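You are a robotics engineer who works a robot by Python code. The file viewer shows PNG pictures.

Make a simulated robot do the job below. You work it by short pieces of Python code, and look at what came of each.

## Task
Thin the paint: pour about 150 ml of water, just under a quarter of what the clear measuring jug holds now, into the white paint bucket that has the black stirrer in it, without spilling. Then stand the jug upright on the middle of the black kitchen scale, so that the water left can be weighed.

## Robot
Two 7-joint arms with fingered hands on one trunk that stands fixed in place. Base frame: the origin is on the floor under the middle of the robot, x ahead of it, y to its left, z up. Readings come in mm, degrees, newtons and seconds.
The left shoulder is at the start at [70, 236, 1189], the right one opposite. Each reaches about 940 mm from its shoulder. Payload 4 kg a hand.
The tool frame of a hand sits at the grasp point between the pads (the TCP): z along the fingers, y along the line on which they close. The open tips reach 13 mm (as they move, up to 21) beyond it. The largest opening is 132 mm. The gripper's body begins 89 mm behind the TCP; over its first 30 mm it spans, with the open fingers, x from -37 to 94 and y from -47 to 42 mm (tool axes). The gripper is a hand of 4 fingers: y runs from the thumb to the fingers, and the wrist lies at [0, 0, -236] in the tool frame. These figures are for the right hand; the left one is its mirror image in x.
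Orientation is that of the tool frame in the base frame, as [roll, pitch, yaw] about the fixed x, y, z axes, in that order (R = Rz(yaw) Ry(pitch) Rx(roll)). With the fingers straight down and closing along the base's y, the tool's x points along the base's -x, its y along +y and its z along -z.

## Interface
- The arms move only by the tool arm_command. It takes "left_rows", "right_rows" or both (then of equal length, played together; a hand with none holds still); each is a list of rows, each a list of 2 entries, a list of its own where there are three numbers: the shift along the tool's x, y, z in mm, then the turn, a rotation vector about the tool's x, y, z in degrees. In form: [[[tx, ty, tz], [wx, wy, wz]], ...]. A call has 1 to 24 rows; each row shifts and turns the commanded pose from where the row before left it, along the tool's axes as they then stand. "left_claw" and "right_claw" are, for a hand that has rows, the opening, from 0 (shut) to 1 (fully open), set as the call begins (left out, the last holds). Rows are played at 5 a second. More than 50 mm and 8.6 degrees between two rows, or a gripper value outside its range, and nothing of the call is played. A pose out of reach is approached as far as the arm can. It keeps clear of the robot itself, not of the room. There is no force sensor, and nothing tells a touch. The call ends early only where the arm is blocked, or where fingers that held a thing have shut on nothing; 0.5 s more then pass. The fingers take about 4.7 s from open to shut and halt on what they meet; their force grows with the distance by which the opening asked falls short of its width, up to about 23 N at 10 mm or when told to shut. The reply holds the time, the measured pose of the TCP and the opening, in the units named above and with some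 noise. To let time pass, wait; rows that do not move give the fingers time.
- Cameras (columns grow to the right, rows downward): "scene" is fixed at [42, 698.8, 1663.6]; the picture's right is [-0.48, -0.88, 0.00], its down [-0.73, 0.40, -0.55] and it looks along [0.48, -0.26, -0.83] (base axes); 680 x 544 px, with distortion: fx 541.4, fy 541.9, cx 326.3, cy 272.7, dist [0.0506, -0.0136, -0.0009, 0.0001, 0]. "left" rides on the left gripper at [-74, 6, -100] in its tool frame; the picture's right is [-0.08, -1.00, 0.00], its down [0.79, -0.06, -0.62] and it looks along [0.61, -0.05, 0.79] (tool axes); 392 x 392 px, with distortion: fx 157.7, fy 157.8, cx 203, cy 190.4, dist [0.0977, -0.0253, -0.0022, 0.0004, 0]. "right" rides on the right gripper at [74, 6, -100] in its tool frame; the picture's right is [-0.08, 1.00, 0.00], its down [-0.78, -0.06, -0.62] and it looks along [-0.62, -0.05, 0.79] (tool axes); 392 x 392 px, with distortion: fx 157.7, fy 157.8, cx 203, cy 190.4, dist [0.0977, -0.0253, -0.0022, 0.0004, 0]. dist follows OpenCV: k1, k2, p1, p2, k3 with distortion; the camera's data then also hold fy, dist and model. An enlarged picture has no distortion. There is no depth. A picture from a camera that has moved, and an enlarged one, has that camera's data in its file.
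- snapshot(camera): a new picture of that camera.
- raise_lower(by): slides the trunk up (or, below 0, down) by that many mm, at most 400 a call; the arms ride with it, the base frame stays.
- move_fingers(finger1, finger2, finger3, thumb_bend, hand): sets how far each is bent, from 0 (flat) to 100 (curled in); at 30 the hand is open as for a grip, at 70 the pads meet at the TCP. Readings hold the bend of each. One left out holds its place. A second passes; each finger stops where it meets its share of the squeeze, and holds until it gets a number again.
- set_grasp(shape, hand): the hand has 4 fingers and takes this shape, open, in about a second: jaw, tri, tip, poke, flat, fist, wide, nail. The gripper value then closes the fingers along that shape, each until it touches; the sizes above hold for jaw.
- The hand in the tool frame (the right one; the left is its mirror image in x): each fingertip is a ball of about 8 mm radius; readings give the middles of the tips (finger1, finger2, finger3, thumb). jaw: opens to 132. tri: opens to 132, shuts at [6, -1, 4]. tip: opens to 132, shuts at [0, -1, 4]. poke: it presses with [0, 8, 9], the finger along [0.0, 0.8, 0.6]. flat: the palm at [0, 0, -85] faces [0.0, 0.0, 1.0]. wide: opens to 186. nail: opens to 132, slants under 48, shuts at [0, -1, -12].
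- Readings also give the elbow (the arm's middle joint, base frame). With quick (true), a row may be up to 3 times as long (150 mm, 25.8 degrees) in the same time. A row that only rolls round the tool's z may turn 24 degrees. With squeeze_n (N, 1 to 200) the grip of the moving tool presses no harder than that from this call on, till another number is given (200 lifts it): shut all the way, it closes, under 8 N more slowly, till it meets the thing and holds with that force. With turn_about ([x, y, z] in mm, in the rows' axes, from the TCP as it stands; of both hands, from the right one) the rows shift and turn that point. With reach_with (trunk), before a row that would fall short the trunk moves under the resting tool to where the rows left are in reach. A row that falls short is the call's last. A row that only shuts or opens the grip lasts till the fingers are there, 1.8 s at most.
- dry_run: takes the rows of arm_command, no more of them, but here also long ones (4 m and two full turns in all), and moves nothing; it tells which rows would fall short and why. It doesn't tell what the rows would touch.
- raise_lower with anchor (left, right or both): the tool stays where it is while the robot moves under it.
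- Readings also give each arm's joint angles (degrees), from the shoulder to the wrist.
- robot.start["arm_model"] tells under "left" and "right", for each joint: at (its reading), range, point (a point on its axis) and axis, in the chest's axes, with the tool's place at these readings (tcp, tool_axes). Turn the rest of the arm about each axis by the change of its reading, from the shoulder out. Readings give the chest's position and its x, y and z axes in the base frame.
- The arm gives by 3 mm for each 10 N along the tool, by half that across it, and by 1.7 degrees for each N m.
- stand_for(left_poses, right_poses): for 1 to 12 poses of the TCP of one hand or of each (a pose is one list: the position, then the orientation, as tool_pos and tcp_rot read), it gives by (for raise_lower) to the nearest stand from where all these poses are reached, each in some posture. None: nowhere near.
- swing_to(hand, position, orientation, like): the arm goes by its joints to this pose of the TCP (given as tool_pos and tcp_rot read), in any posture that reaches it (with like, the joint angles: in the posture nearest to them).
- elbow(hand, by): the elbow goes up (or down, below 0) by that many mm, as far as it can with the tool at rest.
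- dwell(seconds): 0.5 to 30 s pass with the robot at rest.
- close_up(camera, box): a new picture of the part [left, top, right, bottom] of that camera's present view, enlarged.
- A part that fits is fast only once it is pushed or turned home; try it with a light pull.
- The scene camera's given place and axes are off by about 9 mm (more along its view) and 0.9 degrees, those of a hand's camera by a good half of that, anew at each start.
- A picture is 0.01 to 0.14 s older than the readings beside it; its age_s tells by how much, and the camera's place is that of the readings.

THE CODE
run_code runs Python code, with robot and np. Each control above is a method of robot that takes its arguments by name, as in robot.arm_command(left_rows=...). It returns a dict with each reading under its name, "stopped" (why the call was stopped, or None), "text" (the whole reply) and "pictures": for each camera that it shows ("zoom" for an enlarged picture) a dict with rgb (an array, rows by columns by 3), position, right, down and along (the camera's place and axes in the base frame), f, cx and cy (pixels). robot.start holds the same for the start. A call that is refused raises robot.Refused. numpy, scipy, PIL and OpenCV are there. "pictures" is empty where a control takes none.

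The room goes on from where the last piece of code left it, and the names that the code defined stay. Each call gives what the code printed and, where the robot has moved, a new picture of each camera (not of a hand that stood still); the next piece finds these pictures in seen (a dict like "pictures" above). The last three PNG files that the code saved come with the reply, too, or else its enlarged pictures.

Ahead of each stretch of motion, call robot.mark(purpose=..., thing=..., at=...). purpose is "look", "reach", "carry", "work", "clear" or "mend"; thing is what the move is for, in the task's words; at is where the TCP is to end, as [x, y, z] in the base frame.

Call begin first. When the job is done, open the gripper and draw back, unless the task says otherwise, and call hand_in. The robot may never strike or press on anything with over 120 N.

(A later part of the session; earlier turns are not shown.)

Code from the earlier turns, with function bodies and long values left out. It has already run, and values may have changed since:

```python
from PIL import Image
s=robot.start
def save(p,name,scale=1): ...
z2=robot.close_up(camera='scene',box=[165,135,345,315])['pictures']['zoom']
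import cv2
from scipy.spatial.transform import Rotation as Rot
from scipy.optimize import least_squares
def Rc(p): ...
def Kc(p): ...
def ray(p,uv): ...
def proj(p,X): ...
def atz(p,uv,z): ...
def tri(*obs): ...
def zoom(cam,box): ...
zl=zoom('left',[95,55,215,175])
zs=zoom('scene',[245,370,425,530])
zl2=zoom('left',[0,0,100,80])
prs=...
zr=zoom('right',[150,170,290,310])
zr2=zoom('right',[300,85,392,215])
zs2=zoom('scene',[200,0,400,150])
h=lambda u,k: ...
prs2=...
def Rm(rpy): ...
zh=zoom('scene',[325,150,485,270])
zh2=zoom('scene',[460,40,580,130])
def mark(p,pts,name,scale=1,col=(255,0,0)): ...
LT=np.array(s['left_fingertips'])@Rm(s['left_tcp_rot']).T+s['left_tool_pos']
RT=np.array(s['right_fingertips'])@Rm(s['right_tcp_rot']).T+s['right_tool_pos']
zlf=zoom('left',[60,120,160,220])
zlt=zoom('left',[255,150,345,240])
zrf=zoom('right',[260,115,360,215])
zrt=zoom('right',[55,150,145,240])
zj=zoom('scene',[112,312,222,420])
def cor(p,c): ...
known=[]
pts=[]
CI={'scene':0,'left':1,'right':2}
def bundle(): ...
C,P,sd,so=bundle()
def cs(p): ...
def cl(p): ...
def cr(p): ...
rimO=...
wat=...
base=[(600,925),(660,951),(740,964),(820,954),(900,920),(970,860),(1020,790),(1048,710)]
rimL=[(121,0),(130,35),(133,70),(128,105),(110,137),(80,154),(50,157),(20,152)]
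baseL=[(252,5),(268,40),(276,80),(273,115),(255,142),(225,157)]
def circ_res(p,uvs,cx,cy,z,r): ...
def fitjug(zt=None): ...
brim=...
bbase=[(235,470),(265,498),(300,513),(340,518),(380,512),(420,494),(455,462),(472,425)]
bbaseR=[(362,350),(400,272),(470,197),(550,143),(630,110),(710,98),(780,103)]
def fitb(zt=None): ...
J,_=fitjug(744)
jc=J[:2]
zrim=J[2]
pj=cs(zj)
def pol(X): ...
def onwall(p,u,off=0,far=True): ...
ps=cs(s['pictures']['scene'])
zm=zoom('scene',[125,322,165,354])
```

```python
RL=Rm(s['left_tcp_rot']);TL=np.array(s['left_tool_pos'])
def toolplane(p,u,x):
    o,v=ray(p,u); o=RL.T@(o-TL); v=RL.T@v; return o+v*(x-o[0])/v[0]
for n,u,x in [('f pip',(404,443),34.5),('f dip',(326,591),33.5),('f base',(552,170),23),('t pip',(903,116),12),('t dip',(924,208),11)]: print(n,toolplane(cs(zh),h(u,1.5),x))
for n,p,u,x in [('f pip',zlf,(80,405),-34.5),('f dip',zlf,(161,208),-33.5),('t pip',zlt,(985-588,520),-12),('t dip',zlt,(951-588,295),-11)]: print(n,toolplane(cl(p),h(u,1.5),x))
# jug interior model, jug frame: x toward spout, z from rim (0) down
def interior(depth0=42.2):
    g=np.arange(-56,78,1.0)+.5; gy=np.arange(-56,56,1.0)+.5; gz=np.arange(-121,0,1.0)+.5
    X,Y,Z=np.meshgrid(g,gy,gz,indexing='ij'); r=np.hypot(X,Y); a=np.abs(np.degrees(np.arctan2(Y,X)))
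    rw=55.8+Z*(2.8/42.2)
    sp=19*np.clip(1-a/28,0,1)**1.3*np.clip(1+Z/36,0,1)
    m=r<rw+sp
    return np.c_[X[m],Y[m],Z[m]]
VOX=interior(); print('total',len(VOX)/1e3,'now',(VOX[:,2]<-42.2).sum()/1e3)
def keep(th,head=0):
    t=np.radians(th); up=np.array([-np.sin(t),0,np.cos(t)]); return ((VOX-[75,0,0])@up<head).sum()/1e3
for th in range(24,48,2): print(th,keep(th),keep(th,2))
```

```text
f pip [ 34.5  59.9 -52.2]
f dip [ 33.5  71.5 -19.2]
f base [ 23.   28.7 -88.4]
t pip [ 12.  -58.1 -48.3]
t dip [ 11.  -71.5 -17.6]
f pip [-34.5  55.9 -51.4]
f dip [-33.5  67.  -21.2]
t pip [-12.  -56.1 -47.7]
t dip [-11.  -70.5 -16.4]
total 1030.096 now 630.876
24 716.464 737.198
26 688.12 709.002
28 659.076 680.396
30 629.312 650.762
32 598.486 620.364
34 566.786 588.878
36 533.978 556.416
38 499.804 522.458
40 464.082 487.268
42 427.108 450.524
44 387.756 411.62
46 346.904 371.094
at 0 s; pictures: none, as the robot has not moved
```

```python
from scipy.spatial.transform import Slerp
def Rg(psi,p):
    a,b=np.radians([psi,p]); z=np.array([np.cos(a)*np.cos(b),np.sin(a)*np.cos(b),-np.sin(b)]); y=np.array([-np.sin(a),np.cos(a),0]); return np.c_[np.cross(y,z),y,z]
def rows_from(poses,p0,R0):
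    rows=[]
    for p,R in poses:
        rows.append([(R0.T@(p-p0)).tolist(),np.degrees(Rot.from_matrix(R0.T@R).as_rotvec()).tolist()]); p0,R0=p,R
    return rows
def Rz(a): return Rot.from_euler('z',a,degrees=True).as_matrix()
def Ry(a): return Rot.from_euler('y',a,degrees=True).as_matrix()
RG=Rg(69,15); PG=np.array([jc[0],jc[1],793.]); PRE=PG-130*RG[:,2]
# jug frame: origin rim centre, x to spout
Rj0=Rz(-53); Pj0=np.array([jc[0],jc[1],zrim])
Rjt=Rj0.T@RG; Pjt=Rj0.T@(PG-Pj0)
LIP=np.array([77.,0,0])
def tool_of(Pj,Rj): return Pj+Rj@Pjt,Rj@Rjt
def pourpose(lip,hd,th):
    Rj=Rz(hd)@Ry(th); return tool_of(np.array(lip,float)-Rj@LIP,Rj)
for hd in (-60,-85):
  for hs in (-53,-75):
    poses=[(PRE,RG),(PG,RG),(PG+[0,0,150],RG),pourpose([665,570,1000],hd,15),pourpose([665,570,935],hd,42),pourpose([665,570,1000],hd,15),tool_of(np.array([281,569,930.]),Rz(hs)),tool_of(np.array([281,569,879.]),Rz(hs))]
    poses.append((poses[-1][0]-110*poses[-1][1][:,2],poses[-1][1]))
    r=robot.dry_run(left_rows=rows_from(poses,TL,RL)); print(hd,hs,r['text'])
print(r.keys())
AM=s['arm_model']['left']; CH=np.array(s['chest position']); CA=np.array(s['chest axes']).T
def fk(q,ch=CH):
    R=np.eye(3);t=np.zeros(3);pts_=[]
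    for i in range(7):
        a=np.array(AM['axis'][i]);p=np.array(AM['point'][i]); pts_.append(R@p+t)
        Ri=Rot.from_rotvec(a/np.linalg.norm(a)*np.radians(q[i]-AM['at'][i])).as_matrix()
        t=t+R@(p-Ri@p); R=R@Ri
    return ch+CA@(R@np.array(AM['tcp'])+t),CA@R@np.array(AM['tool_axes']).T,ch+np.array(pts_)@CA.T
lo,hi=np.array(AM['range']).T
def ik(p,R,q0,ch=CH,w=0.02):
    def res(q):
        a,b,_=fk(q,ch); return np.r_[a-p,300*Rot.from_matrix(b.T@R).as_rotvec(),w*(q-q0)]
    so=least_squares(res,np.clip(q0,lo+.01,hi-.01),bounds=(lo,hi)); return so.x,np.linalg.norm(so.fun[:6])
q=np.array(s['left_joint angles'],float); p0,R0=TL,RL
for p,R in poses:
    sl=Slerp([0,1],Rot.from_matrix([R0,R]))
    for t in np.linspace(0,1,7)[1:]: q,e=ik(p0+(p-p0)*t,sl(t).as_matrix(),q)
    P_=fk(q)[2]; print(p,q,round(e,1),'elbow',P_[3],'wrist',P_[5]); p0,R0=p,R
```

```text
-60 -53 left hand would fall short: row 1, 2, 3, 4, 5, 6, 7, 8, 9 (row 1: joint 1, 2 at its end (1 is at the shoulder); short by 52.0 mm and 12.0 degrees; another posture of the arm reaches the last pose; with reach_with the robot looks for a place from which the rows are in reach)
left fingertips at the last pose, as now bent (base frame): [[177.0, 505.0, 858.0], [175.0, 500.0, 835.0], [173.0, 494.0, 813.0], [315.0, 445.0, 836.0]]
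-60 -75 left hand would fall short: row 1, 2, 3, 4, 5, 6, 7, 8, 9 (row 1: joint 1, 2 at its end (1 is at the shoulder); short by 52.0 mm and 12.0 degrees; the last pose is in reach with the trunk moved by 50.0 mm; with reach_with the robot looks for a place from which the rows are in reach)
left fingertips at the last pose, as now bent (base frame): [[161.0, 549.0, 858.0], [157.0, 544.0, 835.0], [153.0, 540.0, 813.0], [266.0, 441.0, 836.0]]
-85 -53 left hand would fall short: row 1, 2, 3, 5, 6, 8, 9 (row 1: joint 1, 2 at its end (1 is at the shoulder); short by 52.0 mm and 12.0 degrees; another posture of the arm reaches the last pose; with reach_with the robot looks for a place from which the rows are in reach)
left fingertips at the last pose, as now bent (base frame): [[177.0, 505.0, 858.0], [175.0, 500.0, 836.0], [173.0, 494.0, 813.0], [315.0, 445.0, 836.0]]
-85 -75 left hand would fall short: row 1, 2, 3, 5, 6, 8, 9 (row 1: joint 1, 2 at its end (1 is at the shoulder); short by 52.0 mm and 12.0 degrees; the last pose is in reach with the trunk moved by 50.0 mm; with reach_with the robot looks for a place from which the rows are in reach)
left fingertips at the last pose, as now bent (base frame): [[161.0, 549.0, 858.0], [157.0, 544.0, 836.0], [153.0, 540.0, 813.0], [266.0, 441.0, 836.0]]
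dict_keys(['stopped', 'text', 'left hand would fall short', 'left fingertips at the last pose, as now bent (base frame)', 'pictures'])
[477.7 643.7 826.6] [-66.  134.8   7.3 105.9 -66.  -56.2 -42.2] 56.4 elbow [ 308.   478.7 1261.5] wrist [379.9 461.8 948.3]
[522.7 761.  793. ] [-66.  116.4   8.3  89.9 -25.5 -59.1 -93. ] 62.8 elbow [ 226.8  543.9 1225.5] wrist [397.1 565.1 915.9]
[522.7 761.  943. ] [-55.4 125.5   7.1  91.3 -53.7 -55.3 -72.8] 0.0 elbow [ 255.5  515.4 1280.2] wrist [ 441.   547.7 1004.1]
[656.9 662.1 952.6] [-61.4 147.  -11.6  92.  -11.3 -61.3 -96.8] 0.0 elbow [ 336.6  429.4 1300.4] wrist [475.6 512.9 980.3]
[655.9 673.5 934.7] [ -66.   138.7   -8.2   89.3    9.9  -75.3 -142.2] 35.6 elbow [ 317.5  467.6 1265.9] wrist [463.8 519.3 942. ]
[656.9 662.1 952.6] [ -58.5  131.3   -1.9   92.1    5.6  -62.  -129.6] 0.0 elbow [ 280.4  496.6 1282. ] wrist [475.6 512.9 980.3]
[281.  569.  860.2] [ -66.   114.9  -14.2  135.8  -42.9 -113.6  -62.3] 0.0 elbow [ 208.6  553.3 1218.1] wrist [125.3 401.9 921.4]
[281.  569.  809.2] [ -66.   101.8   -4.   133.   -63.9 -111.5  -57.3] 36.1 elbow [ 144.9  575.3 1188.8] wrist [130.8 405.7 913.1]
[208.5 491.3 837.7] [ -66.   104.2  -10.8  144.   -45.4 -115.   -71.1] 61.5 elbow [ 154.4  573.1 1193.5] wrist [ 96.9 351.6 940.2]
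at 0 s; pictures: scene
```

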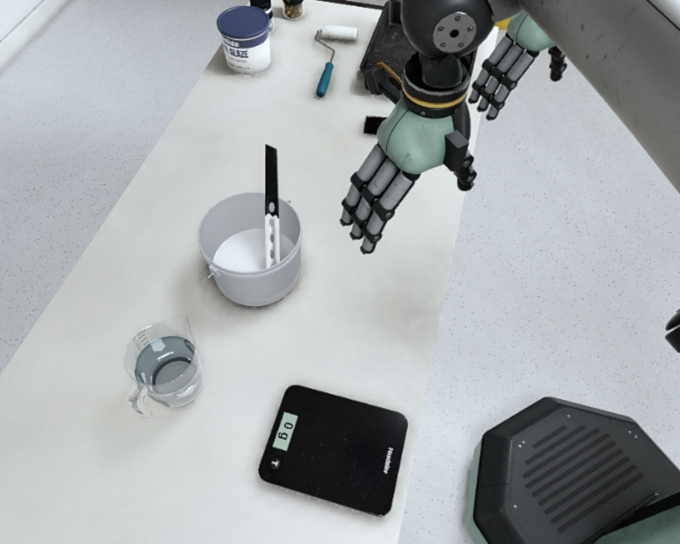

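```python
AX=[np.array(a)/np.linalg.norm(a) for a in AM['axis']]; PT=[np.array(p) for p in AM['point']]
KX=[np.array([[0,-a[2],a[1]],[a[2],0,-a[0]],[-a[1],a[0],0]]) for a in AX]; KK=[k@k for k in KX]; AT=np.array(AM['at']); TA=np.array(AM['tool_axes']).T; TC=np.array(AM['tcp'])
def fk(q,ch=CH):
    R=np.eye(3);t=np.zeros(3);pts_=[]; d=np.radians(np.array(q)-AT)
    for i in range(7):
        p=PT[i]; pts_.append(R@p+t); Ri=np.eye(3)+np.sin(d[i])*KX[i]+(1-np.cos(d[i]))*KK[i]
        t=t+R@(p-Ri@p); R=R@Ri
    return ch+CA@(R@TC+t),CA@R@TA,ch+np.array(pts_)@CA.T
rng=np.random.default_rng(0)
def sols(p,R,ch=CH,n=40):
    out=[]
    for k in range(n):
        q,e=ik(p,R,rng.uniform(lo,hi),ch,w=0.003)
        if e<.5: out.append(q)
    out.sort(key=lambda q:fk(q,ch)[2][3][2]); return out
for n,(p,R) in [('grasp',(PG,RG)),('pour',pourpose([665,570,935],-80,42)),('scale',tool_of(np.array([281,569,879.]),Rz(-60)))]:
    print(n)
    for q in sols(p,R): print('  ',q,'elbow',fk(q)[2][3],'margin',round(min((q-lo).min(),(hi-q).min()),1))
```

```text
grasp
   [ 14.4  11.2  31.9  74.5  35.5 -18.   89.8] elbow [178.9 318.5 868.8] margin 34.2
   [ 18.    6.5  40.   75.2  30.8 -14.4  82.4] elbow [198.3 294.3 870.7] margin 29.5
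   [ 19.5   4.9  43.   75.5  28.9 -13.3  79.6] elbow [206.  285.9 872.4] margin 27.9
   [ 20.    4.4  44.   75.6  28.3 -12.9  78.7] elbow [208.5 283.3 873.1] margin 27.4
   [  8.5  22.3  15.2  73.   43.5 -27.3 105.7] elbow [146.1 374.6 879. ] margin 40.5
   [  8.2  23.   14.3  72.9  43.9 -27.8 106.6] elbow [144.7 377.8 880.1] margin 40.1
   [32.5 -4.2 66.1 77.  13.8 -7.1 59.3] elbow [267.2 238.1 902. ] margin 18.8
   [35.5 -5.4 70.9 77.2 10.5 -6.4 55.2] elbow [280.  232.  911.2] margin 17.6
   [44.5 -7.2 85.2 77.4  0.8 -5.5 43.3] elbow [315.5 222.1 942.5] margin 15.8
   [44.9 -7.3 85.8 77.4  0.4 -5.5 42.7] elbow [317.  221.9 944. ] margin 15.7
   [ 15.8  63.  -49.2  74.2  37.1 -63.8 172. ] elbow [ 137.6  533.8 1023. ] margin 0.0
   [ 15.8  63.  -49.2  74.2  37.1 -63.8 172. ] elbow [ 137.6  533.8 1023. ] margin 0.0
   [ 15.8  63.  -49.2  74.2  37.1 -63.8 172. ] elbow [ 137.6  533.8 1023. ] margin 0.0
   [ 65.6  -2.8 118.8  76.4 -21.6  -9.6  15.3] elbow [ 380.2  245.5 1031.5] margin 20.2
   [  25.9   68.   -64.5   75.8   26.8  -67.6 -172. ] elbow [ 149.7  546.3 1054.3] margin 0.0
   [  25.9   68.   -64.5   75.8   26.8  -67.6 -172. ] elbow [ 149.7  546.3 1054.3] margin 0.0
   [ 73.5   2.7 132.8  75.3 -30.3 -14.1   3. ] elbow [ 394.9  274.4 1070.4] margin 14.2
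   [ 74.5   3.6 134.7  75.1 -31.4 -14.9   1.3] elbow [ 396.1  279.2 1075.5] margin 12.3
   [  48.7   71.3  -92.4   77.3    6.7  -70.4 -145.9] elbow [ 174.3  553.9 1095.3] margin 26.1
   [  48.9   71.3  -92.6   77.3    6.5  -70.4 -145.7] elbow [ 174.5  553.9 1095.5] margin 26.3
   [  54.1   71.3  -98.6   77.4    2.   -70.6 -140.1] elbow [ 180.7  553.9 1102.7] margin 31.9
   [ 80.4  10.3 147.   74.  -38.2 -20.6  -9.9] elbow [ 398.9  314.  1106.7] margin 0.0
   [ 80.4  10.3 147.   74.  -38.2 -20.6  -9.9] elbow [ 398.9  314.  1106.7] margin 0.0
   [ 80.4  10.3 147.   74.  -38.2 -20.6  -9.9] elbow [ 398.9  314.  1106.7] margin 0.0
   [ 80.4  10.3 147.   74.  -38.2 -20.6  -9.9] elbow [ 398.9  314.  1106.7] margin 0.0
   [  78.1   65.9 -128.3   76.1  -23.8  -68.3 -107.6] elbow [ 226.1  541.9 1136.4] margin 18.7
   [  85.4   60.  -141.    74.5  -35.5  -64.6  -90.1] elbow [ 257.6  525.8 1149.7] margin 6.0
   [  87.7   56.4 -147.    73.6  -40.1  -62.   -81.8] elbow [ 274.3  515.  1154.8] margin 0.0
pour
   [15.8  8.5 32.  82.2 10.8 -1.  51.8] elbow [187.6 302.6 868.2] margin 31.5
   [15.9  8.2 32.3 82.2 10.4 -0.9 51.4] elbow [188.4 301.3 868.2] margin 31.2
   [13.6 12.3 26.4 81.9 16.  -1.9 56.9] elbow [175.7 322.7 868.9] margin 35.3
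   [13.2 13.2 25.2 81.9 17.1 -2.1 58. ] elbow [173.4 327.1 869.4] margin 36.2
   [18.8  4.3 38.7 82.4  4.5 -0.3 45.7] elbow [203.5 280.2 870.5] margin 27.3
   [19.6  3.2 40.5 82.4  2.9 -0.3 44.1] elbow [208.  274.6 871.7] margin 26.2
   [26.4 -3.1 53.2 82.3 -8.4 -0.7 33.2] elbow [241.1 240.9 885.7] margin 19.9
   [ 9.2 25.7  8.5 80.4 31.6 -7.3 72.9] elbow [149.6 389.6 887.2] margin 48.7
   [ 9.  27.   6.7 80.2 33.  -8.  74.4] elbow [148.1 396.  890.1] margin 50.0
   [ 28.5  -4.6  56.8  82.2 -11.5  -1.1  30.3] elbow [250.7 233.1 891.3] margin 18.4
   [  9.1  38.4  -9.2  78.4  44.  -15.3  86.9] elbow [143.2 446.9 922.3] margin 40.0
   [ 43.6 -10.4  81.   80.6 -29.8  -6.5  11.8] elbow [312.5 202.8 941.3] margin 12.6
   [ 43.9 -10.4  81.4  80.6 -30.1  -6.6  11.5] elbow [313.4 202.6 942.2] margin 12.6
   [ 10.9  44.7 -19.5  77.3  49.3 -20.4  93.8] elbow [146.2 471.9 945.3] margin 34.7
   [ 45.6 -10.7  84.1  80.4 -31.9  -7.5   9.5] elbow [319.8 201.4 948.8] margin 12.3
   [ 52.3 -10.8  94.4  79.4 -38.5 -11.3   2.2] elbow [342.6 200.6 975.3] margin 12.2
   [ 62.9  -8.7 111.1  77.6 -47.9 -19.   -9.3] elbow [ 373.8  211.1 1020.7] margin 14.3
   [ 63.5  -8.5 112.   77.5 -48.4 -19.5  -9.9] elbow [ 375.3  212.1 1023.3] margin 14.5
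   [ 33.7  61.7 -69.4  74.1  62.3 -41.5 117.2] elbow [ 184.2  526.7 1036.6] margin 21.7
   [ 34.3  61.8 -70.4  74.1  62.4 -41.8 117.6] elbow [ 185.   527.1 1038.1] margin 21.6
   [ 35.6  62.1 -72.6  74.   62.6 -42.6 118.4] elbow [ 186.8  528.  1041.2] margin 21.4
   [  62.1   63.7 -113.6   73.4   64.6  -56.   133.2] elbow [ 222.2  533.6 1094. ] margin 19.4
   [  69.4   62.8 -124.8   73.6   64.1  -59.8  138. ] elbow [ 233.   532.1 1108.5] margin 19.9
   [  76.1   61.4 -135.3   73.9   62.9  -63.5  143.3] elbow [ 244.   529.4 1122.9] margin 11.7
   [  83.3   59.1 -147.    74.7   60.2  -67.9  150.8] elbow [ 257.8  524.3 1140.7] margin 0.0
scale
   [-30.9 -23.   34.4 128.7  21.3 -16.2  90.4] elbow [-76.  115.3 895.5] margin 0.0
   [-30.9 -23.   34.4 128.7  21.3 -16.2  90.4] elbow [-76.  115.3 895.5] margin 0.0
   [-30.9 -23.   34.4 128.7  21.3 -16.2  90.4] elbow [-76.  115.3 895.5] margin 0.0
   [-30.9 -23.   34.4 128.7  21.3 -16.2  90.4] elbow [-76.  115.3 895.5] margin 0.0
   [-36.2 -14.3  25.6 128.4  32.2 -17.4  93.7] elbow [-108.7  161.8  898.3] margin 8.7
   [-38.1 -10.3  22.  128.3  36.9 -18.   95.2] elbow [-120.   184.3  900.7] margin 12.7
   [-43.2  32.3 -10.3 125.2  84.  -29.7 106.7] elbow [-111.2  415.7  951.9] margin 0.0
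   [-43.2  32.3 -10.3 125.2  84.  -29.7 106.7] elbow [-111.2  415.7  951.9] margin 0.0
   [ 56.8 -23.  146.8 126.4 -68.9 -25.1  63.3] elbow [328.1 115.  988.5] margin 0.0
   [ 56.8 -23.  146.8 126.4 -68.9 -25.1  63.3] elbow [328.1 115.  988.5] margin 0.0
   [ 56.8 -23.  146.8 126.4 -68.9 -25.   63.3] elbow [328.1 115.  988.5] margin 0.0
   [ 56.8 -23.  146.8 126.4 -68.9 -25.   63.3] elbow [328.1 115.  988.5] margin 0.0
   [ 56.8 -23.  146.8 126.4 -68.9 -25.   63.3] elbow [328.1 115.  988.5] margin 0.0
   [ 56.8 -23.  146.8 126.4 -68.9 -25.   63.3] elbow [328.1 115.  988.5] margin 0.0
   [ -20.6   79.2  -35.4  127.1  -59.3 -115.   -78.5] elbow [  63.8  572.6 1102.4] margin 0.0
   [ 159.5  100.8  144.5  127.1  -59.3 -115.   -78.5] elbow [  63.9  572.6 1102.5] margin 0.0
   [ -15.4   80.5  -41.8  127.2  -56.6 -114.6  -79.2] elbow [  71.   574.1 1108.1] margin 0.4
   [ -15.2   80.6  -42.   127.3  -56.6 -114.6  -79.2] elbow [  71.2  574.1 1108.3] margin 0.4
   [ -11.3   81.3  -46.7  127.4  -55.  -114.3  -79.6] elbow [  75.5  574.8 1111.6] margin 0.7
   [ 170.    98.5  131.8  127.4  -54.5 -114.3  -79.8] elbow [  76.9  575.  1112.5] margin 0.0
   [  37.8   83.9 -100.8  127.9  -43.9 -112.9  -82.7] elbow [ 105.8  577.1 1132.5] margin 2.1
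   [  50.4   83.6 -114.5  128.1  -41.5 -112.6  -83.5] elbow [ 112.5  576.9 1136.6] margin 2.4
   [  72.1   81.9 -138.8  128.3  -35.8 -112.1  -85.1] elbow [ 128.1  575.9 1145.6] margin 2.9
   [  79.1   80.7 -147.   128.4  -32.9 -111.8  -86. ] elbow [ 135.9  574.9 1149.6] margin 0.0
at 0 s; pictures: none, as the robot has not moved
```

```python
P1=np.array([455.,590.,960.]); R1=Rg(69,22)
q1,e=ik(P1,R1,np.array([10,15,30,110,40,-20,85.])); print(q1,e,fk(q1)[2][3])
q0=np.array(s['left_joint angles'],float)
for t in np.linspace(0,1,11):
    p,R,P_=fk(q0+(q1-q0)*t); print(round(t,1),p,R[:,2],'elbow',P_[3],'wrist',P_[5])
def track(poses,q,ch=CH):
    p0,R0,_=fk(q,ch)
    for p,R in poses:
        sl=Slerp([0,1],Rot.from_matrix([R0,R]))
        for t in np.linspace(0,1,7)[1:]: q,e=ik(p0+(p-p0)*t,sl(t).as_matrix(),q,ch)
        P_=fk(q,ch)[2]; print(p,q,round(e,1),'elbow',P_[3],'wrist',P_[5]); p0,R0=p,R
hd=hs=-80
poses=[(PRE,RG),(PG,RG),(PG+[0,0,150],RG),pourpose([665,570,1000],hd,15),pourpose([665,570,935],hd,42),pourpose([665,570,1000],hd,15),tool_of(np.array([281,569,930.]),Rz(hs)),tool_of(np.array([281,569,879.]),Rz(hs))]
poses.append((poses[-1][0]-110*poses[-1][1][:,2],poses[-1][1]))
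track(poses,q1)
def rpy(R): return Rot.from_matrix(R).as_euler('xyz',degrees=True)
print(robot.stand_for(left_poses=[list(p)+list(rpy(R)) for p,R in poses])['text'])
```

```text
[ 17.9  -9.5  23.  124.4  70.2 -34.4  35. ] 0.014966941785951373 [202.5 189.4 870.1]
0.0 [ 370.7  413.9 1183.2] [ 0.  0. -1.] elbow [  68.1  437.7 1473.1] wrist [ 370.4  413.7 1419.6]
0.1 [ 443.4  382.  1156.4] [ 0.2 -0.2 -0.9] elbow [  70.7  504.4 1410.6] wrist [ 386.9  437.2 1379.2]
0.2 [ 510.   330.6 1170.9] [ 0.5 -0.5 -0.7] elbow [  78.1  552.4 1333.2] wrist [ 400.2  447.7 1344.4]
0.3 [ 557.   289.3 1230.1] [ 0.6 -0.7 -0.4] elbow [  90.2  578.3 1246.6] wrist [ 408.6  451.7 1316.6]
0.4 [ 576.3  287.  1316.2] [ 0.7 -0.7  0.1] elbow [ 106.4  580.2 1156.9] wrist [ 411.4  454.8 1293.2]
0.5 [ 568.   338.3 1395.3] [ 0.7 -0.5  0.5] elbow [ 125.7  558.  1070.6] wrist [ 409.1  459.6 1269.2]
0.6 [ 540.3  435.1 1429.7] [ 0.6 -0.1  0.8] elbow [146.3 513.2 993.6] wrist [ 403.4  465.1 1239.3]
0.7 [ 505.7  547.3 1393.3] [0.5 0.3 0.8] elbow [166.3 449.  931.6] wrist [ 396.1  466.6 1200. ]
0.8 [ 476.4  632.9 1283.9] [0.4 0.7 0.6] elbow [183.7 369.9 888.7] wrist [ 388.9  457.5 1151.7]
0.9 [ 459.5  653.6 1125.3] [0.3 0.9 0.1] elbow [196.3 281.3 867.7] wrist [ 382.5  431.7 1098.5]
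1.0 [455. 590. 960.] [ 0.3  0.9 -0.4] elbow [202.5 189.4 870.1] wrist [ 376.4  385.4 1048.5]
[477.7 643.7 826.6] [  5.1  -4.2  27.6 101.1  45.5 -20.7  75.6] 0.0 elbow [127.6 223.9 845.5] wrist [395.8 430.6 887.8]
[522.7 761.  793. ] [ 15.6   9.5  34.6  74.7  34.  -16.7  87.3] 0.0 elbow [185.2 310.1 869. ] wrist [440.8 547.8 854.2]
[522.7 761.  943. ] [ 20.   12.4  31.9  93.   43.1 -35.4  71.3] 0.0 elbow [209.1 325.7 882.9] wrist [ 440.8  547.8 1004.1]
[648.9 661.  952.6] [ 15.2  13.7  24.   92.5  19.2 -29.5  75.7] 0.0 elbow [184.7 329.7 874. ] wrist [481.2 496.7 980.3]
[647.  672.3 934.7] [10.8 19.1 17.2 81.2 24.3 -4.2 65.2] 0.0 elbow [159.8 357.2 875.4] wrist [478.9 509.9 899.2]
[648.9 661.  952.6] [ 15.2  13.7  24.   92.5  19.2 -29.5  75.7] 0.0 elbow [184.9 329.4 874. ] wrist [481.2 496.7 980.3]
[281.  569.  860.2] [-46.1 -11.9  44.5 135.4  -4.7 -17.5 114.9] 0.0 elbow [-163.6  184.4  934.5] wrist [111.3 416.2 921.4]
[281.  569.  809.2] [-43.8 -13.1  42.2 127.4  -3.2 -10.7 110.6] 0.0 elbow [-151.6  176.7  925.6] wrist [111.3 416.3 870.4]
[202.  497.9 837.7] [-64.5 -23.   33.2 137.8   1.4   0.5 111.9] 0.0 elbow [-214.   114.8 1024.8] wrist [ 32.3 345.2 898.9]
by: 100.0
at 0 s; pictures: scene
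```

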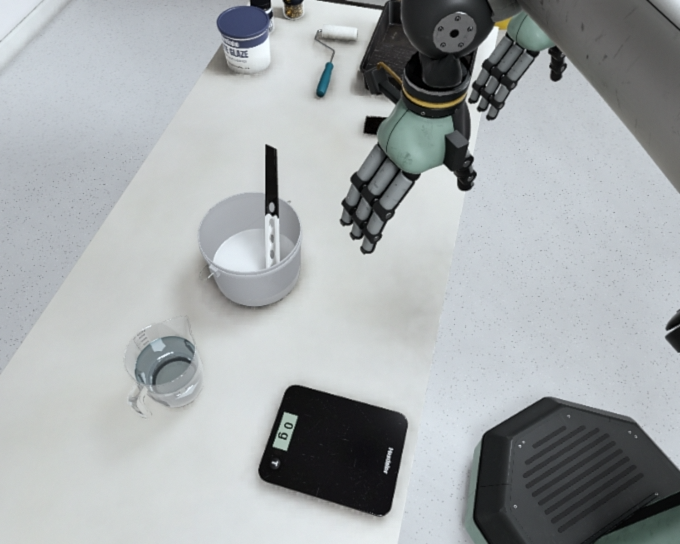

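```python
for dz in (80,110):
    ch=CH+[0,0,dz]; print('dz',dz)
    P1=np.array([462.,605.,930.]); R1=Rg(69,20)
    q1,e=ik(P1,R1,np.array([0,15,20,100,50,-30,85.]),ch); print(q1,e,fk(q1,ch)[2][3])
    track(poses,q1,ch)
    print('anchor',ik(TL,RL,q0,ch))
```

```text
dz 80
[  0.5   2.9  13.8 110.   64.2 -33.1  71. ] 0.004596419201146596 [103.  259.8 923. ]
[477.7 643.7 826.6] [ -0.1   5.7  15.8  86.6  51.5 -18.2  95.2] 0.0 elbow [ 98.6 277.9 924.4] wrist [395.8 430.6 887.8]
[522.7 761.  793. ] [ 14.1  17.   21.6  56.3  38.4 -10.9 107.1] 0.0 elbow [177.7 347.3 957.4] wrist [440.8 547.8 854.2]
[522.7 761.  943. ] [ 10.6  19.3  22.   84.   43.6 -32.5  92.1] 0.0 elbow [157.6 360.9 956.2] wrist [ 440.8  547.8 1004.2]
[648.9 661.  952.6] [  9.2  22.6  11.2  82.5  26.3 -21.9  92.3] 0.0 elbow [150.3 374.  959.8] wrist [481.2 496.7 980.3]
[647.  672.3 934.7] [11.4 25.3  2.  65.4 36.8  2.9 81.1] 0.0 elbow [162.2 384.5 968.1] wrist [478.9 509.9 899.2]
[648.9 661.  952.6] [  9.2  22.5  11.3  82.5  26.2 -21.8  92.2] 0.0 elbow [150.5 373.4 959.6] wrist [481.2 496.7 980.3]
[281.  569.  860.2] [-53.1   3.2  25.1 122.3  19.8  -7.8 117.3] 0.0 elbow [-190.5  267.3 1038.7] wrist [111.3 416.2 921.5]
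[281.  569.  809.2] [-49.1   2.9  23.  113.   20.6  -1.6 116.8] 0.0 elbow [-173.6  264.4 1020.7] wrist [111.3 416.2 870.5]
[202.  497.9 837.7] [-64.2  -7.   17.7 123.4  22.7   7.2 114.2] 0.0 elbow [-229.2  201.8 1091.8] wrist [ 32.3 345.2 898.9]
anchor (array([   4.1,  134.7,    6.9,  120.7,  -72.2,   43.2, -141. ]), np.float64(0.0030108804511243406))
dz 110
[ -1.2   2.9  13.6 106.1  61.4 -30.8  77.1] 0.0029840116340696557 [ 92.2 259.6 952.1]
[477.7 643.7 826.6] [  0.6   5.7  15.7  80.6  50.4 -14.7  99.3] 0.0 elbow [102.9 277.8 954.7] wrist [395.8 430.6 887.8]
[522.7 761.  793. ] [ 17.   17.4  21.2  47.1  38.   -5.3 110.6] 0.0 elbow [193.1 349.4 994. ] wrist [440.8 547.8 854.2]
[522.7 761.  943. ] [ 10.1  18.8  21.6  79.9  42.4 -28.9  95.6] 0.0 elbow [155.1 357.9 984.4] wrist [ 440.8  547.8 1004.2]
[648.9 661.  952.6] [  9.2  22.3   9.9  77.9  26.9 -17.7  94.4] 0.0 elbow [151.  371.4 988.9] wrist [481.2 496.7 980.3]
[647.  672.3 934.7] [13.6 24.1  0.9 58.  37.8  7.8 83.6] 0.0 elbow [174.2 377.2 998.6] wrist [478.9 509.9 899.2]
[648.9 661.  952.6] [  9.3  22.1  10.1  77.9  26.8 -17.6  94.2] 0.0 elbow [151.2 370.7 988.6] wrist [481.2 496.7 980.3]
[281.  569.  860.2] [-51.5   4.6  22.3 116.8  22.3  -4.4 117.8] 0.0 elbow [-182.9  274.6 1061.6] wrist [111.3 416.2 921.5]
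[281.  569.  809.2] [-47.1   4.3  20.5 107.   23.    1.8 117.9] 0.0 elbow [-163.9  272.1 1042.5] wrist [111.3 416.2 870.5]
[202.  497.9 837.7] [-61.6  -4.8  15.5 117.6  25.7   9.7 115.3] 0.0 elbow [-221.6  214.3 1107.8] wrist [ 32.3 345.2 898.9]
anchor (array([   2.7,  132. ,    5.8,  123.2,  -70.2,   38.8, -138.6]), np.float64(0.0038314874013119266))
at 0 s; pictures: none, as the robot has not moved
```

```python
P1=np.array([452.,595.,960.]); R1=Rg(69,20)
robot.mark(purpose='reach',thing='clear measuring jug',at=[round(float(v)) for v in PG])
r=robot.raise_lower(by=100,anchor='left'); print(r['text'])
ch=np.array(r['chest position'])
q1,e=ik(P1,R1,np.array([0,15,20,100,50,-30,85.]),ch); print(q1,e)
try:
    r=robot.swing_to(hand='left',position=P1.tolist(),orientation=rpy(R1).tolist(),like=q1.tolist()); print(r['text'])
except robot.Refused as ex: print('refused',ex)
```

```text
time_s: 2.1
left_tool_pos: [375.1, 416.0, 1182.6]
left_tcp_rot: [-180.0, -0.1, -179.9]
left_finger_gap: 131.7
left_shape: jaw
left_bend: [30.0, 30.0, 30.0, 30.0]
left_fingertips: [[-22.7, 74.6, 4.8], [0.4, 73.9, 4.5], [23.3, 73.7, 4.7], [-0.1, -76.0, 3.9]]
left_joint angles: [4.0, 132.6, 6.2, 123.5, -71.0, 40.1, -138.5]
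left_elbow: [84.5, 488.3, 1528.9]
right_tool_pos: [554.7, 75.8, 1192.3]
right_tcp_rot: [-179.7, 0.0, -180.0]
right_finger_gap: 131.7
right_shape: jaw
right_bend: [30.0, 30.0, 30.0, 30.0]
right_fingertips: [[23.6, 73.8, 5.4], [0.0, 73.2, 5.3], [-22.6, 73.7, 5.7], [0.2, -75.3, 4.2]]
right_joint angles: [127.1, -11.3, -113.9, 59.8, -83.8, 46.7, 65.6]
right_elbow: [342.0, -140.6, 1481.5]
trunk travel left (down, up): [-769.0, 171.0]
chest position: [3.7, 2.3, 1290.4]
chest axes: [[1.0, 0.0, -0.003], [0.0, 1.0, -0.002], [0.003, 0.002, 1.0]]
[ -0.5   1.3  13.4 113.7  65.9 -32.9  67.9] 0.005490124090020698
time_s: 9.7
left_tool_pos: [452.8, 595.3, 960.1]
left_tcp_rot: [-179.9, 70.1, -111.0]
left_finger_gap: 131.8
left_shape: jaw
left_bend: [30.0, 30.0, 30.0, 30.0]
left_fingertips: [[-22.7, 74.6, 4.8], [0.4, 73.9, 4.5], [23.3, 73.7, 4.7], [-0.1, -76.0, 3.9]]
left_joint angles: [0.0, -1.0, 15.3, 114.6, 64.1, -31.7, 66.5]
left_elbow: [100.9, 239.0, 941.4]
right_tool_pos: [554.6, 75.7, 1192.8]
right_tcp_rot: [-179.7, 0.0, -180.0]
right_finger_gap: 131.7
right_shape: jaw
right_bend: [30.0, 30.0, 30.0, 30.0]
right_fingertips: [[23.6, 73.8, 5.4], [0.0, 73.2, 5.3], [-22.6, 73.7, 5.7], [0.2, -75.3, 4.2]]
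right_joint angles: [127.2, -11.5, -114.0, 59.6, -83.9, 46.9, 65.5]
right_elbow: [344.1, -137.5, 1485.6]
trunk travel left (down, up): [-769.0, 171.0]
chest position: [4.8, 2.6, 1290.0]
chest axes: [[1.0, 0.0, -0.003], [0.0, 1.0, -0.0013], [0.003, 0.0013, 1.0]]
at 10 s; pictures: scene, right, left
```

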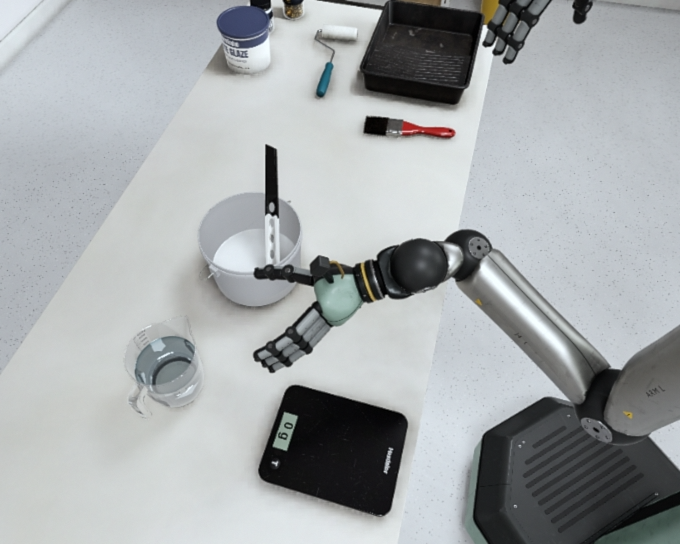

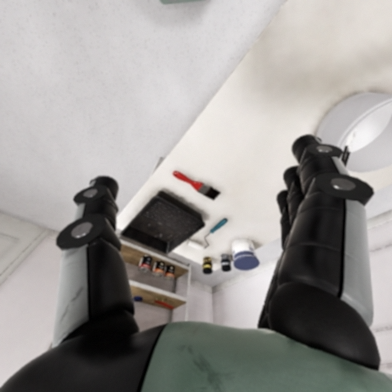

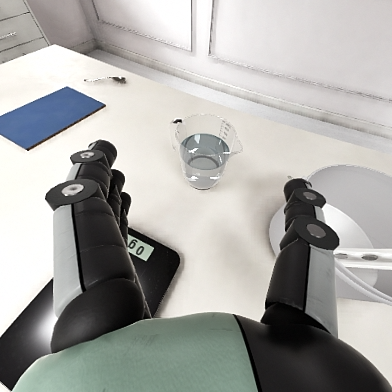

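```python
st1=r; seen1=dict(seen)
k1=zoom('left',[160,103,252,195]); k2=zoom('left',[112,222,172,282]); k3=zoom('scene',[232,255,352,385]); k4=zoom('left',[262,160,392,310])
def ring(c,z,r,n=72): a=np.linspace(0,2*np.pi,n,endpoint=False); return np.c_[c[0]+r*np.cos(a),c[1]+r*np.sin(a),np.full(n,z)]
mark(cl(k1),np.vstack([ring(jc,J[2],J[3],36),ring(jc,J[4],J[5],36),ring(jc,J[6],J[7],36),Pj0+Rj0@LIP]),'a.png',2.5)
LT1=np.array(r['left_fingertips'])@Rm(r['left_tcp_rot']).T+r['left_tool_pos']
mark(cs(k3),LT1,'b.png',2); print(proj(cs(k3),LT1)*2,k3['f'])
Image.fromarray(np.hstack([k2['rgb'],k4['rgb']])).resize((1568,784),Image.LANCZOS).save('c.png')
```

```text
[[397.6 824.1]
 [459.4 869.4]
 [515.4 915.5]
 [403.2 142.4]] 2275.4
at 10 s; pictures: a.png, b.png, c.png
```

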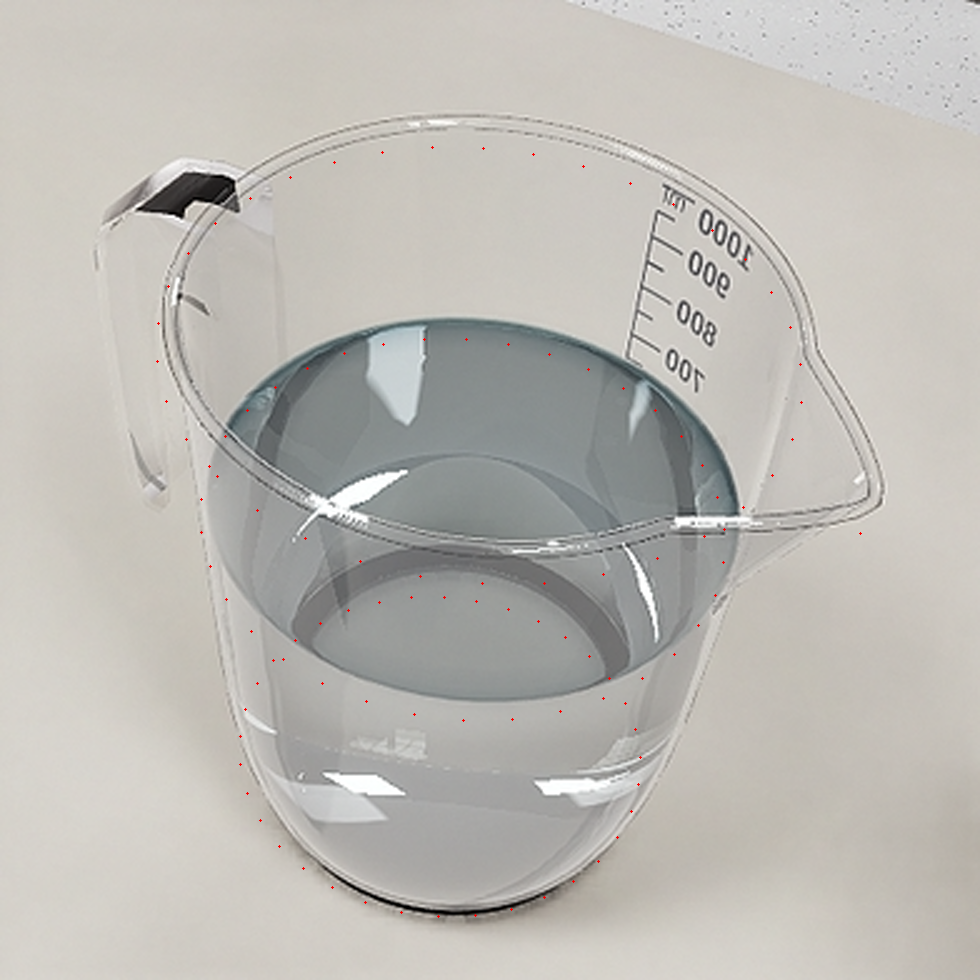

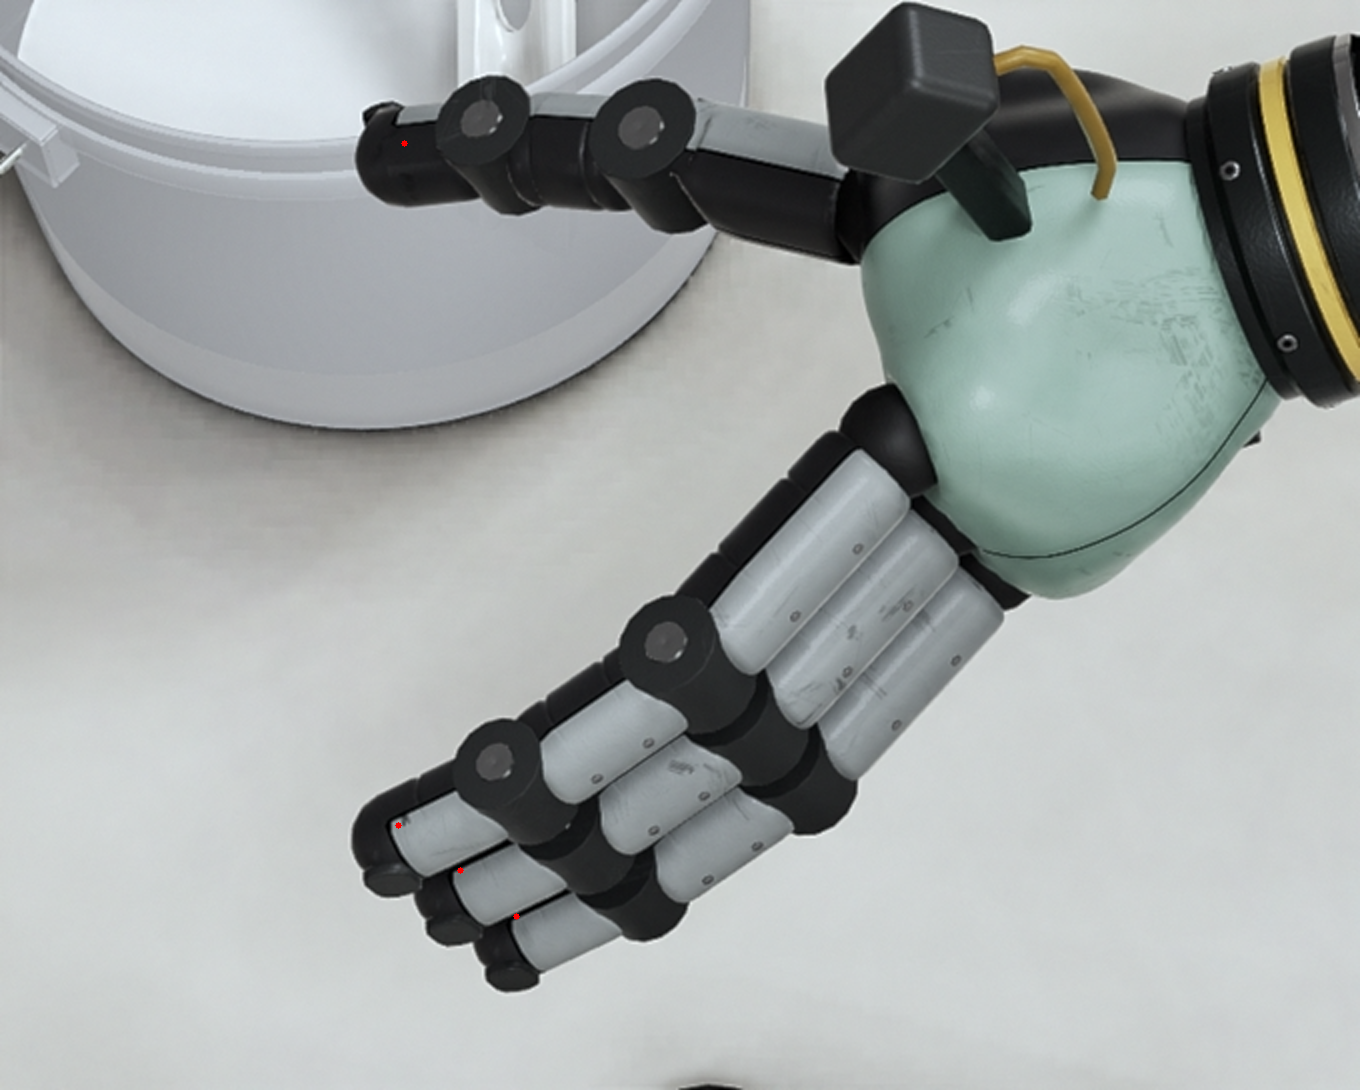

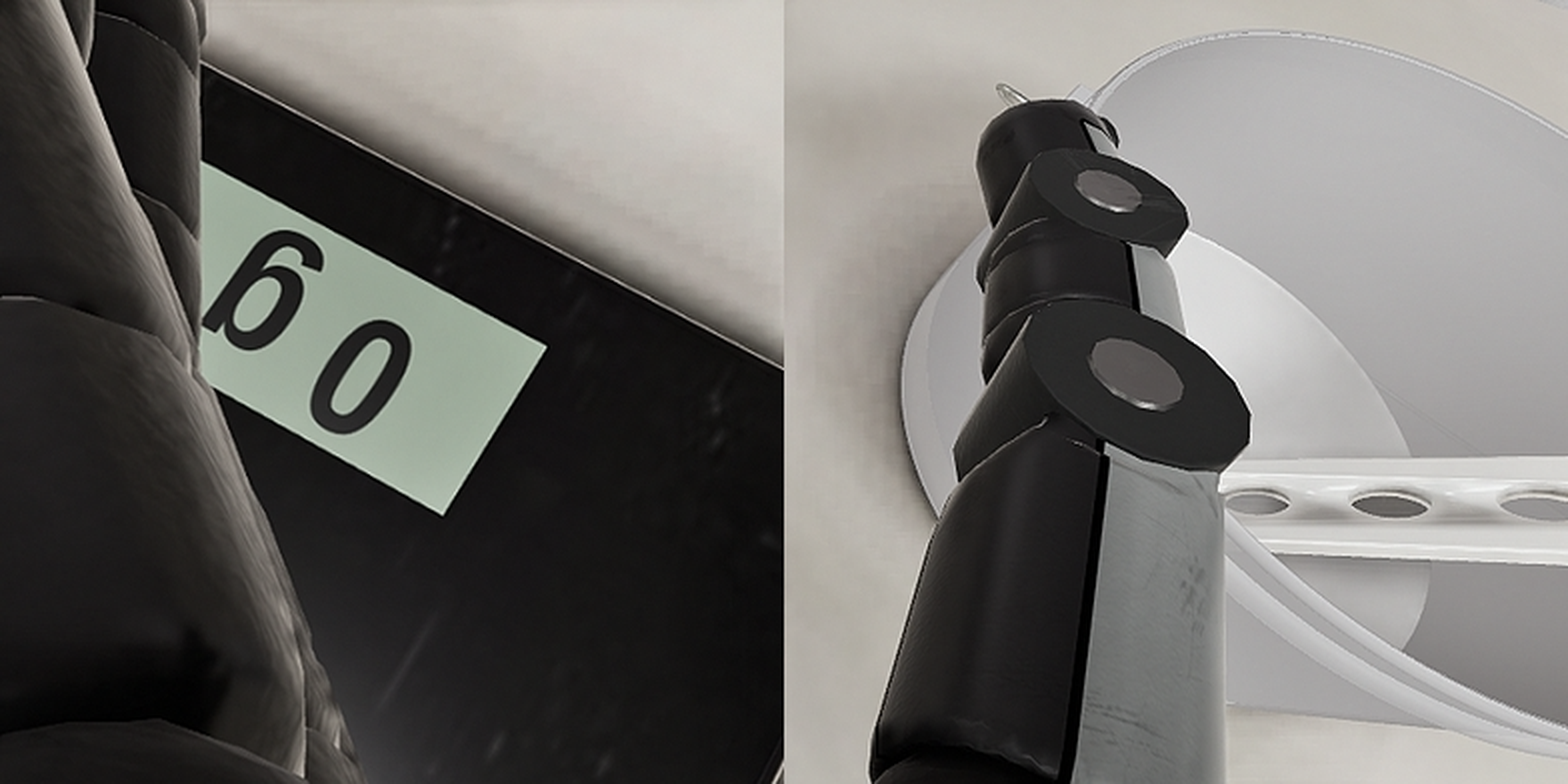

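```python
known+= [('scene',k3,LT1[3],h((403,159),2),3),('scene',k3,LT1[0],h((398,838),2),3)]
pts[0][1].append(('left',k2,h((546,347),2),2)); pts[1][1].append(('left',k2,h((443,516),2),2))
for a,b in [((868,30),(880,508)),((645,96),(818,345)),((348,293),(656,211)),((405,372),(632,338))]:
    pts.append((None,[('scene',zj,h(a,2),2),('left',k1,h(b,2.5),1.5)]))
for a,b in [((391,359),(1257-784,502)),((391,313),(1391-784,505))]:
    pts.append((None,[('scene',z2,np.array(a,float),2),('left',k4,h(b,2),2)]))
rimK=[(162,320),(170,262),(200,205),(260,163),(330,132),(400,117),(470,113),(550,121),(630,144),(700,182),(760,233),(800,290),(175,385),(215,445),(280,498),(370,537),(450,555),(530,560),(610,552)]
watK=[(230,418),(270,372),(330,337),(400,319),(460,317),(540,329),(610,355),(670,395),(715,445),(738,510),(300,645),(370,683),(440,699),(500,701),(570,692),(640,662)]
baseK=[(262,810),(300,860),(350,892),(410,908),(460,911),(520,902),(580,873),(630,820)]
circs={'rim':[('scene',zj,[h(u,2) for u in rimO]),('left',k1,[h(u,2.5) for u in rimK]),('left',zl2,rimL)],
'wat':[('scene',zj,[h(u,2) for u in wat]),('left',k1,[h(u,2.5) for u in watK])],
'base':[('scene',zj,[h(u,2) for u in base]),('left',k1,[h(u,2.5) for u in baseK])]}
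def rays(p,uvs):
    uvs=np.array(uvs,float); d=p.get('dist',None)
    x=cv2.undistortPoints(uvs.reshape(-1,1,2),Kc(p),None if d is None else np.array(d,float)).reshape(-1,2)
    v=np.c_[x,np.ones(len(x))]@Rc(p); return np.array(p['position'],float),v/np.linalg.norm(v,axis=1)[:,None]
def circ_res(p,uvs,cx,cy,z,r):
    o,v=rays(p,uvs); X=o+v*((z-o[2])/v[:,2])[:,None]; return list(np.linalg.norm(X[:,:2]-[cx,cy],axis=1)-r)
def bundle():
    X0=[tri(*[(p,u) for _,p,u,_ in o])[0] for _,o in pts]
    def res(x):
        C=x[:18].reshape(3,6); Jx=x[18:26]; P=x[26:].reshape(-1,3); r=[]
        r+=list(C[0]/[7,7,11,.7,.7,.7])+list(C[1]/[3,3,5,.4,.4,.4])+list(C[2]/[3,3,5,.4,.4,.4])
        for c,p,X,u,sg in known: r+=list((proj(cor(p,C[CI[c]]),X)[0]-u)/sg)
        for (g,o),X in zip(pts,P):
            for c,p,u,sg in o: r+=list((proj(cor(p,C[CI[c]]),X)[0]-u)/sg)
        zz=np.array([X[2] for (g,o),X in zip(pts,P) if g=='scale']); r+=list((zz-zz.mean())/.5)
        for i,k in enumerate(['rim','wat','base']):
            for c,p,us in circs[k]: r+=list(np.array(circ_res(cor(p,C[CI[c]]),us,Jx[0],Jx[1],Jx[2+2*i],Jx[3+2*i]))/(1.2 if i<2 else 3))
        return np.array(r)
    so=least_squares(res,np.r_[C.ravel(),J,np.ravel(X0)])
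    sd=np.sqrt(np.diag(np.linalg.inv(so.jac.T@so.jac)))
    return so.x[:18].reshape(3,6),so.x[18:26],so.x[26:].reshape(-1,3),sd,so
C,J,P,sd,so=bundle()
with np.printoptions(precision=2): print(C,sd[:18].reshape(3,6))
print(J,sd[18:26]); print(np.c_[P,sd[26:].reshape(-1,3)],so.cost,len(so.fun),np.abs(so.fun).max())
for zt in (740,745): print(fitb(zt))
bk=[h((u-784,v),2) for u,v in [(1110,84),(1160,50),(1250,34),(1350,46),(1450,78),(1550,130),(1300,572),(1400,648),(1500,700)]]
so2=least_squares(lambda x:circ_res(cs(z2),brim,*x)+circ_res(cl(k4),bk,*x),[678,530,870,96]); print(so2.x,np.abs(so2.fun).max())
```

```text
[[-8.54 -6.86  2.95  0.71 -0.29  0.82]
 [-1.14  0.02 -3.71  0.03 -0.22  0.63]
 [ 0.39 -1.17 -0.51 -0.18 -0.   -0.03]] [[2.05 1.9  1.72 0.14 0.15 0.07]
 [0.85 0.74 0.71 0.16 0.13 0.15]
 [1.23 0.84 1.21 0.2  0.36 0.31]]
[521.8 758.6 872.5  57.9 830.2  52.4 750.   46.3] [0.6 1.1 1.2 0.3 1.4 0.3 5.1 2. ]
[[ 377.5  617.9  755.2    0.8    0.9    1.8]
 [ 360.9  600.5  755.3    0.8    0.8    1.8]
 [ 318.1  642.8  755.2    1.     1.1    1.8]
 [ 335.   660.5  755.2    1.     1.1    1.8]
 [ 309.   670.   756.8    1.     1.1    2.6]
 [ 222.8  505.2  755.2    1.1    0.9    1.8]
 [1106.5  150.4  745.2    8.9    3.8    7.4]
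 [1197.    71.8  749.    11.4    5.1    8.6]
 [1237.6   33.5  753.9   12.7    5.9    9.1]
 [1320.    49.4  748.2   14.     6.     9.4]
 [1334.3   26.7  758.9   14.5    6.4    9.5]
 [1340.4  248.6  850.5   11.1    3.6    6.6]
 [ 568.4  697.5  870.9    1.2    1.1    1.9]
 [ 573.7  734.   873.6    1.1    1.2    1.8]
 [ 568.7  789.3  863.3    1.1    1.4    1.7]
 [ 568.4  788.7  833.8    1.1    1.4    1.9]
 [ 660.9  499.7  801.1    8.1    2.2   10.3]
 [ 679.5  488.4  822.1    7.     2.1    7.9]] 20.709948665984395 232 1.5758568084326179
(array([681.1, 528.4, 870.2,  96.6, 740. ,  86.7]), np.float64(0.637934296452983))
(array([677.7, 529.4, 874.5,  96.1, 745. ,  86.3]), np.float64(0.6344856636655773))
[681.9 528.6 869.9  96. ] 3.84398396666208
at 10 s; pictures: none, as the robot has not moved
```

```python
jc=J[:2].copy(); zrim=J[2]; Rj0=Rz(-52.8); Pj0=np.array([jc[0],jc[1],zrim])
RG=Rg(70.5,15); PG=np.array([jc[0],jc[1],800.])+1.5*np.array([np.cos(np.radians(70.5)),np.sin(np.radians(70.5)),0])
def ease(n): t=np.linspace(0,1,n+1)[1:]; return t*t*(3-2*t)
def bez(cp,n=400):
    from math import comb
    cp=np.array(cp,float);k=len(cp)-1;t=np.linspace(0,1,n)[:,None]
    return sum(comb(k,i)*t**i*(1-t)**(k-i)*cp[i] for i in range(k+1))
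def along(path,fr):
    d=np.r_[0,np.cumsum(np.linalg.norm(np.diff(path,axis=0),axis=1))]
    return np.c_[[np.interp(fr*d[-1],d,path[:,i]) for i in range(3)]].T
zt=RG[:,2]
path=np.vstack([bez([P1,PG-175*zt,PG-75*zt]),bez([PG-75*zt,PG])[1:]])
fr=ease(18); ps_=along(path,fr); sl=Slerp([0,1],Rot.from_matrix([R1,RG]))
poses=[(p,sl(min(1,f/0.6)).as_matrix()) for p,f in zip(ps_,fr)]
cmd=[P1,R1]
def show(r): print({k:r[k] for k in ['stopped','time_s','left_tool_pos','left_tcp_rot','left_finger_gap','left_bend','left_fingertips','left_joint angles','left_elbow','chest position']})
def go(poses,**kw):
    global cmd,last
    rows=rows_from(poses,*cmd)
    d=robot.dry_run(left_rows=rows)
    if 'would fall short: row' in d['text']: print(d['text']); raise RuntimeError('short')
    r=robot.arm_command(left_rows=rows,**kw); cmd=list(poses[-1]); last=r; show(r)
    print('err',np.array(r['left_tool_pos'])-cmd[0],np.degrees(Rot.from_matrix(Rm(r['left_tcp_rot'])@cmd[1].T).as_rotvec()))
    if r['stopped']: print(r['text']); raise RuntimeError('stopped')
    return r
robot.mark(purpose='reach',thing='clear measuring jug',at=[round(float(v)) for v in PG])
r=go(poses)
g1=zoom('scene',[105,295,275,431]); save(g1,'a.png',2)
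```

```text
{'stopped': None, 'time_s': 13.7, 'left_tool_pos': [522.3, 759.9, 799.7], 'left_tcp_rot': [179.0, 74.8, -110.3], 'left_finger_gap': 131.8, 'left_bend': [30.0, 30.0, 30.0, 30.0], 'left_fingertips': [[-22.7, 74.6, 4.8], [0.4, 73.9, 4.5], [23.3, 73.7, 4.7], [-0.1, -76.0, 3.9]], 'left_joint angles': [15.8, 15.4, 23.6, 53.8, 39.3, -8.1, 105.8], 'left_elbow': [185.8, 338.9, 976.3], 'chest position': [4.4, 4.3, 1289.1]}
err [ 0.  -0.1 -0.3] [-0.1  0.3  0.2]
at 14 s; pictures: scene, left, a.png
```

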